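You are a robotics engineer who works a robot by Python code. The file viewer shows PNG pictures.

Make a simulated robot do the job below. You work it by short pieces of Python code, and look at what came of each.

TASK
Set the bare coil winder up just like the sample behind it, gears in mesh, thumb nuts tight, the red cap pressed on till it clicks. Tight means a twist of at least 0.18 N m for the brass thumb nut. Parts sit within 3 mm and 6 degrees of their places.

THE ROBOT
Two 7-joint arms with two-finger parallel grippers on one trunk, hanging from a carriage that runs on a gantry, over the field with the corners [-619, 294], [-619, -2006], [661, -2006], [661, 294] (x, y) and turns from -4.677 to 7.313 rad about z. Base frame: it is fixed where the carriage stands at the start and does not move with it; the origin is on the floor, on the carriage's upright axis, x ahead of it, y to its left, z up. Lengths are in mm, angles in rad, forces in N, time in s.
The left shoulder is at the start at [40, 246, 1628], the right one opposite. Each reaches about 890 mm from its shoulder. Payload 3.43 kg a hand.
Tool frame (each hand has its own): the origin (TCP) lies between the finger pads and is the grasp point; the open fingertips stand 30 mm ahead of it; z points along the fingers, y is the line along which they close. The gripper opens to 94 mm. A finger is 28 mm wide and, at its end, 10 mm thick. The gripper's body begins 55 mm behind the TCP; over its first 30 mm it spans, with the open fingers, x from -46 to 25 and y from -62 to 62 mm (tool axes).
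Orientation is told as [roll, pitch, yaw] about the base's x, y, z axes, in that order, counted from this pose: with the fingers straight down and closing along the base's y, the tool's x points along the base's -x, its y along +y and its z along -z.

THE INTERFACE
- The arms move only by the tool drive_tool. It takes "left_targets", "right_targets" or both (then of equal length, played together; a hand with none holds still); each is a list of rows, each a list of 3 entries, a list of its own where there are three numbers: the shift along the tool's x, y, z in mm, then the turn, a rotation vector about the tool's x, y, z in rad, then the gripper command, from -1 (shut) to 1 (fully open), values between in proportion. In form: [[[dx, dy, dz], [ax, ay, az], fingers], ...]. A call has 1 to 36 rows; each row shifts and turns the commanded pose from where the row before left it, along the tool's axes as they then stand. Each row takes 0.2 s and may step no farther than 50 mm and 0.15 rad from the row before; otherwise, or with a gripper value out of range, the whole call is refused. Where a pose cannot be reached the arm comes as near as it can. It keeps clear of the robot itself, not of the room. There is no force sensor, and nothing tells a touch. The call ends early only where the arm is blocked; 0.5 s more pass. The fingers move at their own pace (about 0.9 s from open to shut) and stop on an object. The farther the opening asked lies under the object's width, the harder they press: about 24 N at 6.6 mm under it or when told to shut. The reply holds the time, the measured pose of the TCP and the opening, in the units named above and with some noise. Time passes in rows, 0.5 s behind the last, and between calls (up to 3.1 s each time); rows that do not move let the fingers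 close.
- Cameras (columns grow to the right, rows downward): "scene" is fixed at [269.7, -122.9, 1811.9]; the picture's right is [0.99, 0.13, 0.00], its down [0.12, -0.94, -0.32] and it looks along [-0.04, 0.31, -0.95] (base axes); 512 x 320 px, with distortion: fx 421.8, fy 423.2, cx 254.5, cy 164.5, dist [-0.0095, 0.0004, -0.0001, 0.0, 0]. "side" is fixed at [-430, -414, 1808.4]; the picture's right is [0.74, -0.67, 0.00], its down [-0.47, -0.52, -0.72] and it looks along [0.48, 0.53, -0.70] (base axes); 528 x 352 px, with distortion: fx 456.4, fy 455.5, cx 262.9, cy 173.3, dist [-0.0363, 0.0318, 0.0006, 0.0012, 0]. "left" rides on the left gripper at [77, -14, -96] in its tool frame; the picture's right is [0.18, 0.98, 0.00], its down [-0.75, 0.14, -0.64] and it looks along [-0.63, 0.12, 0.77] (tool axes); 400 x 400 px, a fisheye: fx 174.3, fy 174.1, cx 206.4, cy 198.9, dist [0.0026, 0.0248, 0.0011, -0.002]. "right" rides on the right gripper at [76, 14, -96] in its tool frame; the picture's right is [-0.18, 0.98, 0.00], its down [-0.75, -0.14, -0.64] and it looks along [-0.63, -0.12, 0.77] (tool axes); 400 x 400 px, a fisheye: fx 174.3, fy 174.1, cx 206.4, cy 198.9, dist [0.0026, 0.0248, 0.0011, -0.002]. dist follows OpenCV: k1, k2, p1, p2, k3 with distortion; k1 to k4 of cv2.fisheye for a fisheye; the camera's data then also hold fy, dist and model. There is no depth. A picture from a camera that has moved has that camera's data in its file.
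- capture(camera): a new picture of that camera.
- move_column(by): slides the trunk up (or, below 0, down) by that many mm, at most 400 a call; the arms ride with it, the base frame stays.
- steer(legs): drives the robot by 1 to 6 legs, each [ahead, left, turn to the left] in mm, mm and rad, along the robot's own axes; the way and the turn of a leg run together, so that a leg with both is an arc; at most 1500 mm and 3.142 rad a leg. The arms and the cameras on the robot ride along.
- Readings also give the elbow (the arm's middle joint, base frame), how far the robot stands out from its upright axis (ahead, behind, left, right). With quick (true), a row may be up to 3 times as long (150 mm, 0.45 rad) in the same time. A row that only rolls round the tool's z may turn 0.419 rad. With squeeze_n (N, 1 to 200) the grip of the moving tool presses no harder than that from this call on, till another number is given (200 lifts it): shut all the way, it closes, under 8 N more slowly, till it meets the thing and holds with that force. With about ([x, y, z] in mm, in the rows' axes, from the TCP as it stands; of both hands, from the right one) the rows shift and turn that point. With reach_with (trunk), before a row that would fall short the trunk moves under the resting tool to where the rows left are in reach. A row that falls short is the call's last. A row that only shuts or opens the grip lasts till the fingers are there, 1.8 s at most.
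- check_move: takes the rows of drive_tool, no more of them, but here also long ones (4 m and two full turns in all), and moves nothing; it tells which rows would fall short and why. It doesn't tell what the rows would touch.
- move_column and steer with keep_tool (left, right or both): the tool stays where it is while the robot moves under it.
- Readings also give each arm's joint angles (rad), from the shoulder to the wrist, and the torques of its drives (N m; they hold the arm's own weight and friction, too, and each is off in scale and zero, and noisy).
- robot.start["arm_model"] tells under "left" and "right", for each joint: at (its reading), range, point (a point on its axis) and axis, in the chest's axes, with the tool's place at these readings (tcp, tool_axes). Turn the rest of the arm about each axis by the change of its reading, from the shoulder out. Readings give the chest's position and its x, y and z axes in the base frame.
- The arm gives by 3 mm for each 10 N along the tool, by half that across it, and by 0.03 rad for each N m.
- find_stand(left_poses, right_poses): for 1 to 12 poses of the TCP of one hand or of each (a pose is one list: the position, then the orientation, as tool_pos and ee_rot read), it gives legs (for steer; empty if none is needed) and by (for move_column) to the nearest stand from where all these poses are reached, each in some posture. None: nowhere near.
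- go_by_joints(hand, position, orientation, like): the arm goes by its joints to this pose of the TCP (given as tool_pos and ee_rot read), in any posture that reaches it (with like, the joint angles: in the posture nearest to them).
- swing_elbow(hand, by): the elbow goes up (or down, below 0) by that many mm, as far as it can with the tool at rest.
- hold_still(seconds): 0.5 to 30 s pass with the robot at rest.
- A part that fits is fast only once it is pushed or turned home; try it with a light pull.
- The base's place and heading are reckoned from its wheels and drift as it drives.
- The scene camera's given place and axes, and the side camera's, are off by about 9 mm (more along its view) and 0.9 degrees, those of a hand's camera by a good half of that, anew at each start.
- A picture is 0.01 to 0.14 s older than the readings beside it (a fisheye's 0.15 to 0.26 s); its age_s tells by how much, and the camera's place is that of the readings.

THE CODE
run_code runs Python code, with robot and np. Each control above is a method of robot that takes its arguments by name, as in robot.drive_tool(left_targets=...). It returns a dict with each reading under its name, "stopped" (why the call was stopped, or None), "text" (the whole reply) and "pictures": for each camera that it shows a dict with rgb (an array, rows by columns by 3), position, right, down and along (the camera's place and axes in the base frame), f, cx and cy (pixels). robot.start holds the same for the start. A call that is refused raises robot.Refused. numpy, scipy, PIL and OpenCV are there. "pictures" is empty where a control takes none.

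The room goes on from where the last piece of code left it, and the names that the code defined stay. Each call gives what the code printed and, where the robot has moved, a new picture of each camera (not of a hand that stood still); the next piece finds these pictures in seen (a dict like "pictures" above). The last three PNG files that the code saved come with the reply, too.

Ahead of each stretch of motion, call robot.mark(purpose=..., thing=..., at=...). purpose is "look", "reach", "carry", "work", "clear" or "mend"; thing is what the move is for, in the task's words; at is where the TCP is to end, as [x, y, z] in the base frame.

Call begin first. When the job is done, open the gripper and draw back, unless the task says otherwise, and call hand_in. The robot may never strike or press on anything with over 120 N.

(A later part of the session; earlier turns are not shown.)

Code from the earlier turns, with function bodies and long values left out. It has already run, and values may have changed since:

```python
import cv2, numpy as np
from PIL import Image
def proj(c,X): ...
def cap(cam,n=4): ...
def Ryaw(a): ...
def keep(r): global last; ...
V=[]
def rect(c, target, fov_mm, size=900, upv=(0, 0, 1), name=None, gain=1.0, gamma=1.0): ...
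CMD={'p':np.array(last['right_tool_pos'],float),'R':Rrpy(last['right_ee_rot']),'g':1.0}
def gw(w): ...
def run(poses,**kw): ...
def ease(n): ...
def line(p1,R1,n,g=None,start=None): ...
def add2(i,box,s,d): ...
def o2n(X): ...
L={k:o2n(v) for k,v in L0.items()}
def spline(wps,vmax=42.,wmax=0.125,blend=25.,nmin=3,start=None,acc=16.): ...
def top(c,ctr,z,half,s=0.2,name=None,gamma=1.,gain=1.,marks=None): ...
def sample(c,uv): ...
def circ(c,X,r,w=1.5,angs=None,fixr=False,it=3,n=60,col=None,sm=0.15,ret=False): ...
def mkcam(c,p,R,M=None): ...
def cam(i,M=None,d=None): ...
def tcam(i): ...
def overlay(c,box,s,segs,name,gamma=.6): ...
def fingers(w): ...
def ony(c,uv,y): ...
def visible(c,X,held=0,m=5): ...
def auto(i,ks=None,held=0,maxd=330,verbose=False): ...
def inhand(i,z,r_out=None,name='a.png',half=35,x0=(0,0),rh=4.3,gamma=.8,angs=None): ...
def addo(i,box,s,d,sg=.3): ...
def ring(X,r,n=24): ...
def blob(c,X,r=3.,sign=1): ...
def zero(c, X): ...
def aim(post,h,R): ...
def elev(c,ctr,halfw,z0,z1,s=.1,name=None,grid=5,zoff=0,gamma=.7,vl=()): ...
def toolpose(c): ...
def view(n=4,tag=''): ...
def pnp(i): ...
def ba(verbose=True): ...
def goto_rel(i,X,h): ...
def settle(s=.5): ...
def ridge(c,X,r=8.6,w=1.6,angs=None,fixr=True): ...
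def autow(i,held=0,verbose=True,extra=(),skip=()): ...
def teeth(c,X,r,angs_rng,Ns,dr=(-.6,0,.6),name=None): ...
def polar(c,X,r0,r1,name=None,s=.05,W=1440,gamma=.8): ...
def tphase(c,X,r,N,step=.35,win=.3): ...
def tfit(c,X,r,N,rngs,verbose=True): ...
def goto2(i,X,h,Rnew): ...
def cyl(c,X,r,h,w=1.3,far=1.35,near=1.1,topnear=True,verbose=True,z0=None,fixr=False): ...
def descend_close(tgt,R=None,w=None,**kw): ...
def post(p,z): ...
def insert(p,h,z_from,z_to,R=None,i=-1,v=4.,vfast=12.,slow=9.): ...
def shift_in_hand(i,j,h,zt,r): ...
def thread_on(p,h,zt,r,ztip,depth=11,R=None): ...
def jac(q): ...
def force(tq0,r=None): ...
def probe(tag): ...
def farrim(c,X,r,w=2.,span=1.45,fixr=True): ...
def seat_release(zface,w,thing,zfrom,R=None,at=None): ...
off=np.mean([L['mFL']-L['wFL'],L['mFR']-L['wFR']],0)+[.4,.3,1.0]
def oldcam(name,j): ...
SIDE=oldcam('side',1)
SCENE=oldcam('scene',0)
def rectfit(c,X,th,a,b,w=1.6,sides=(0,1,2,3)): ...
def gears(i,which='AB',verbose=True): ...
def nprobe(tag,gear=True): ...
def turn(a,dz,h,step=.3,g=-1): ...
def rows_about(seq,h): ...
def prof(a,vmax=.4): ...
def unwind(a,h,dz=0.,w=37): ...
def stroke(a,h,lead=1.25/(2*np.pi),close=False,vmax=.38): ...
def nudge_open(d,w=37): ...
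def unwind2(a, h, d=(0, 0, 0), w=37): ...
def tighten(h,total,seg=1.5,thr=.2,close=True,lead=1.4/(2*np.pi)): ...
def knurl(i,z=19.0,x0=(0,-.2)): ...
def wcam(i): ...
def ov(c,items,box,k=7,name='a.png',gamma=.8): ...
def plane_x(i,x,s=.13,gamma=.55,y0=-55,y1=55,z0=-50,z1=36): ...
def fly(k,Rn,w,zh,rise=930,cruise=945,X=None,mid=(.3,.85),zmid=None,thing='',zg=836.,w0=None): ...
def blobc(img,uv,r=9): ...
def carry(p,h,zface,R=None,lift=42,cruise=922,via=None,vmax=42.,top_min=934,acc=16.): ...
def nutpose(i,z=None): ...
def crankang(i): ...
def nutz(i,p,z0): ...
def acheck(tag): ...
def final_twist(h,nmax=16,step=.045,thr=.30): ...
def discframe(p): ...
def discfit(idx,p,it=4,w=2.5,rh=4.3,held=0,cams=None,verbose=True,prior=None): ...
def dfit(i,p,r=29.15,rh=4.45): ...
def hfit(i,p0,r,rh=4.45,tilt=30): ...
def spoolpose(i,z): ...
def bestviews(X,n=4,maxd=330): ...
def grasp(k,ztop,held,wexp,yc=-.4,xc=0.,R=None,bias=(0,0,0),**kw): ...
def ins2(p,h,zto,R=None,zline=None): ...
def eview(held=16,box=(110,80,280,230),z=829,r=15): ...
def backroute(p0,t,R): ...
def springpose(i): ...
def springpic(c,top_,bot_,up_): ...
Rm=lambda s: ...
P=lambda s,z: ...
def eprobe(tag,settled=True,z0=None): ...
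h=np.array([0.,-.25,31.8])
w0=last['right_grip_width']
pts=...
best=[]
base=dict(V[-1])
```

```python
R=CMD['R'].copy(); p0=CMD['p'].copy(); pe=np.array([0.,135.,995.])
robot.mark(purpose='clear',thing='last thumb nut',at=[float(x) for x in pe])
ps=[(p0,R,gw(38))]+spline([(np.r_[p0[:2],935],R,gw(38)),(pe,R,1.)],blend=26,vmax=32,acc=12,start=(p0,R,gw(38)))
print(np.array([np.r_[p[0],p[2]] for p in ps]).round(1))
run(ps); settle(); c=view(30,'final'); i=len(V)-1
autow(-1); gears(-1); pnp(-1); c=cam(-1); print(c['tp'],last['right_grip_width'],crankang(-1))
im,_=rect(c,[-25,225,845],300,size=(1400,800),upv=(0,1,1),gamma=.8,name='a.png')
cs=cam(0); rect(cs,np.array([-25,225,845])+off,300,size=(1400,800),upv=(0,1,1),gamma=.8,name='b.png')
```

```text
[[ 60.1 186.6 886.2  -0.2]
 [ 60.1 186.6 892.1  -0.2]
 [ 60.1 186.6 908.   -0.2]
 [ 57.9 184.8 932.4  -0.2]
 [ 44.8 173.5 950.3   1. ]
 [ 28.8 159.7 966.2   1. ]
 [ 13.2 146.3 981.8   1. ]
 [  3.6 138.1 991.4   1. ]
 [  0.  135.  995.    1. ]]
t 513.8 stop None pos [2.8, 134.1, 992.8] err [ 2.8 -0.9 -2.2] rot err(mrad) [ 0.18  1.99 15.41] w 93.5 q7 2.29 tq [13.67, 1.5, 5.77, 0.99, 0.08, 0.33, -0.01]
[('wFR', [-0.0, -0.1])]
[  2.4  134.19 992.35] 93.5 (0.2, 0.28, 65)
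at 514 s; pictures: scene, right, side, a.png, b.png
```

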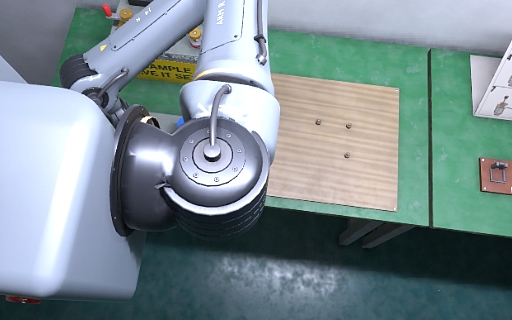

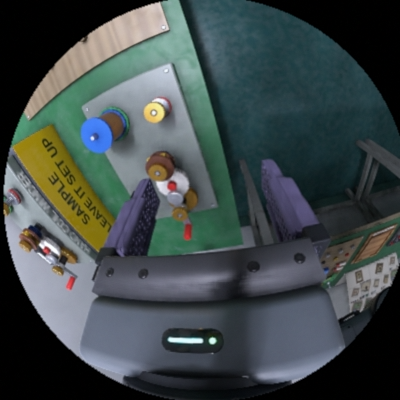

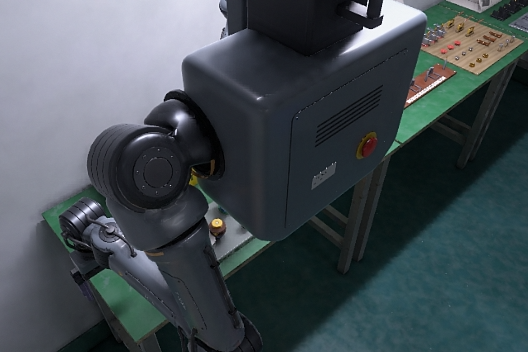

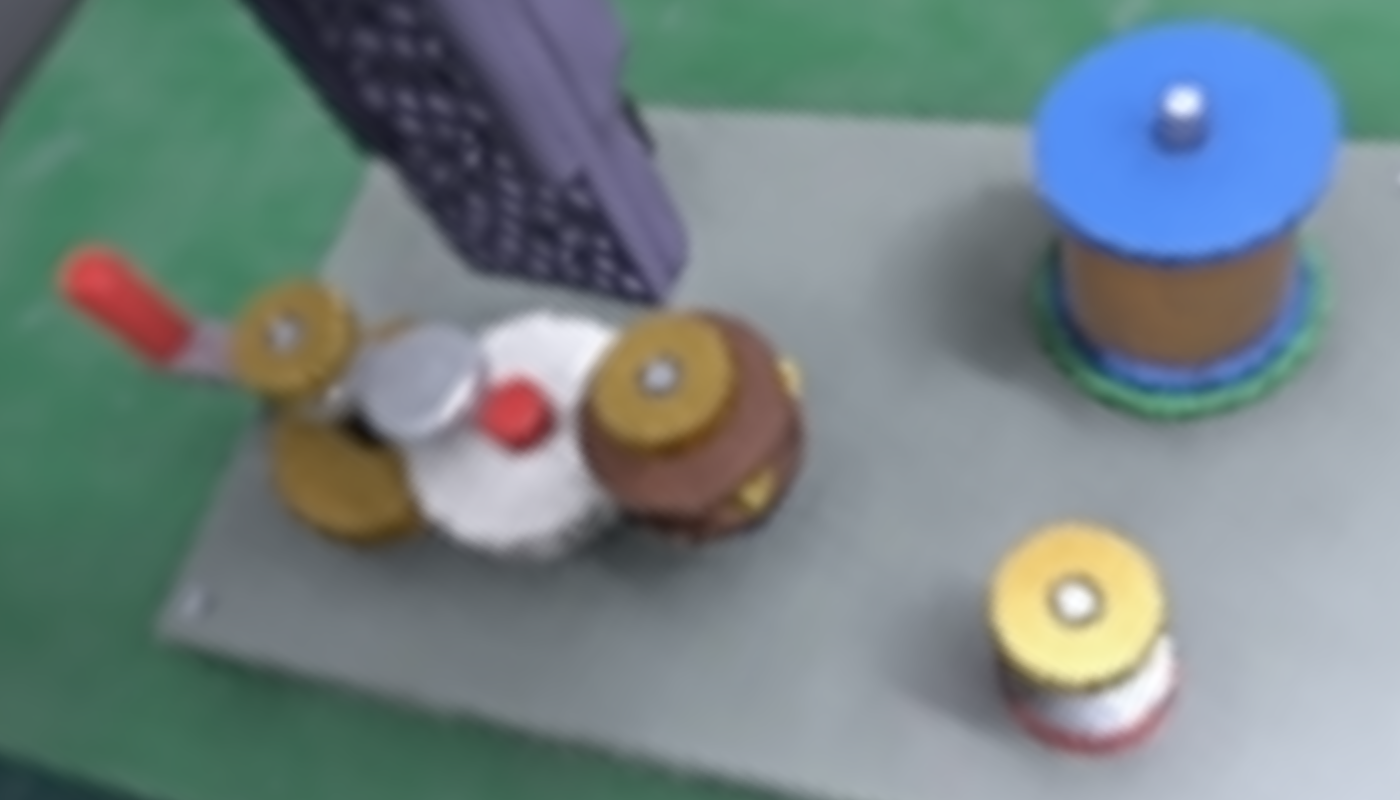

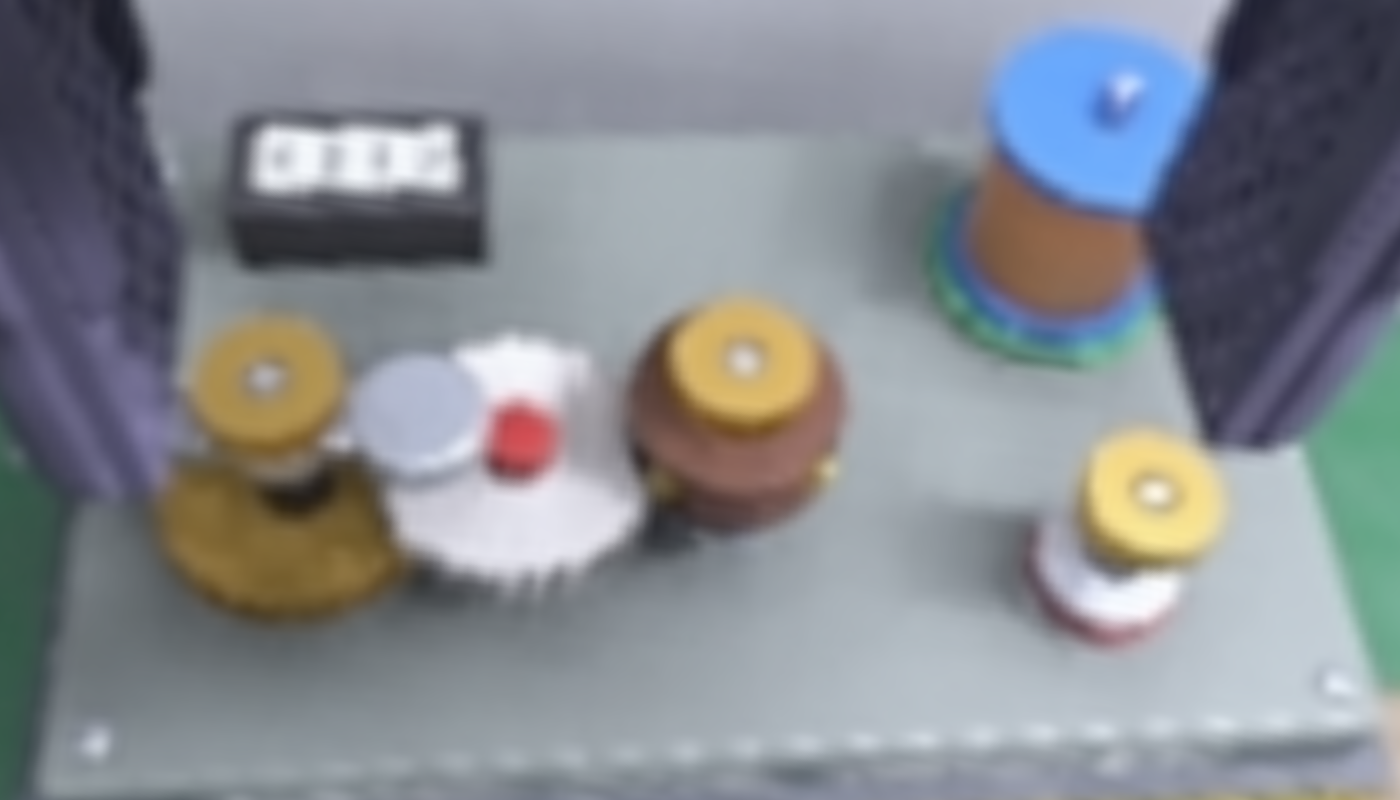

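```python
idx=[i for i in range(len(V)) if V[i]['tag'] in ('turn E 4','released spring','turn A 6','final')]
print([(i,V[i]['tag']) for i in idx])
def boxov(c,ctr,zs,hx,hy,size=(450,450),fov=80):
    im,uv=rect(c,np.r_[ctr[:2],np.mean(zs)],fov,size=size,upv=(0,0,1),gamma=.6); im=np.ascontiguousarray(im)
    for z in zs:
        for sx in (-1,1):
            for sy in (-1,1):
                p=proj(c,np.array([ctr[0]+sx*hx,ctr[1]+sy*hy,z]))[0]; d=((uv-p)**2).sum(-1); k=np.unravel_index(d.argmin(),d.shape); cv2.circle(im,(int(k[1]),int(k[0])),3,(255,0,255) if z==max(zs) else (0,255,255),1)
    return im
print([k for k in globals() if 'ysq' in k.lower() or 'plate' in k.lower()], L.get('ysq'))
ims=[boxov(cam(i),post('C',0),(850,862),18,15) for i in idx]+[boxov(cam(j),post('C',0)+off,(850+off[2],862+off[2]),18,15) for j in (0,1)]
Image.fromarray(np.vstack([np.hstack(ims[:3]),np.hstack(ims[3:6])])).save('a.png')
s=cap('scene',6); s2=cap('side',6)
Image.fromarray(np.vstack([np.hstack([SCENE['rgb'],s['rgb']]),np.hstack([SIDE['rgb'][:,:512],s2['rgb'][:,:512]])])).save('b.png')
```

```text
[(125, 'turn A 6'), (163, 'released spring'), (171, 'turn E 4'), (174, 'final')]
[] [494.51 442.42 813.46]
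at 514 s; pictures: a.png, b.png
```

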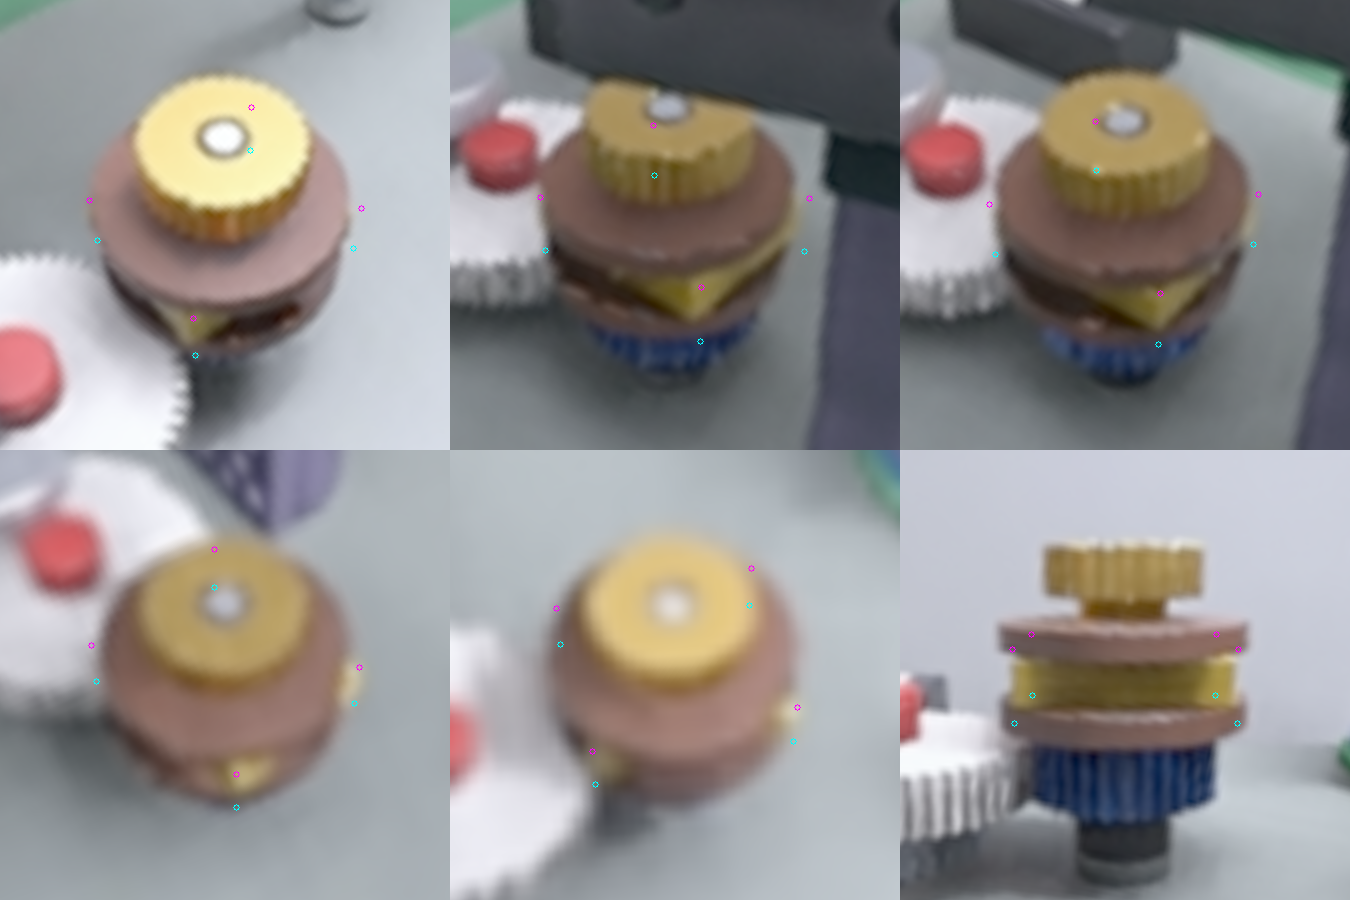

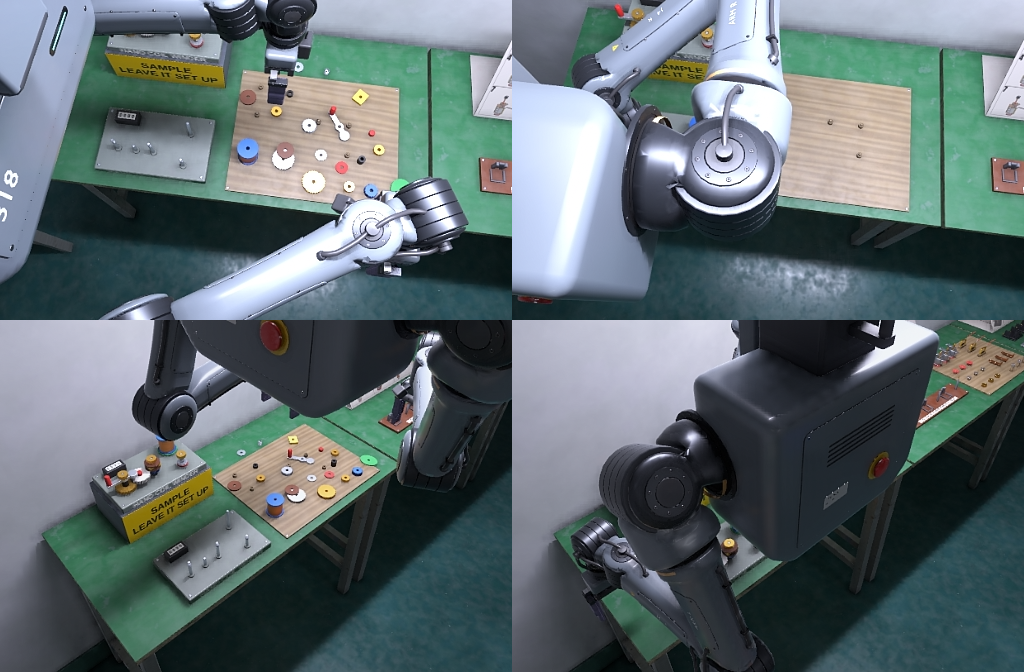

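Request:
hand_in()

```text
Handed in.
```

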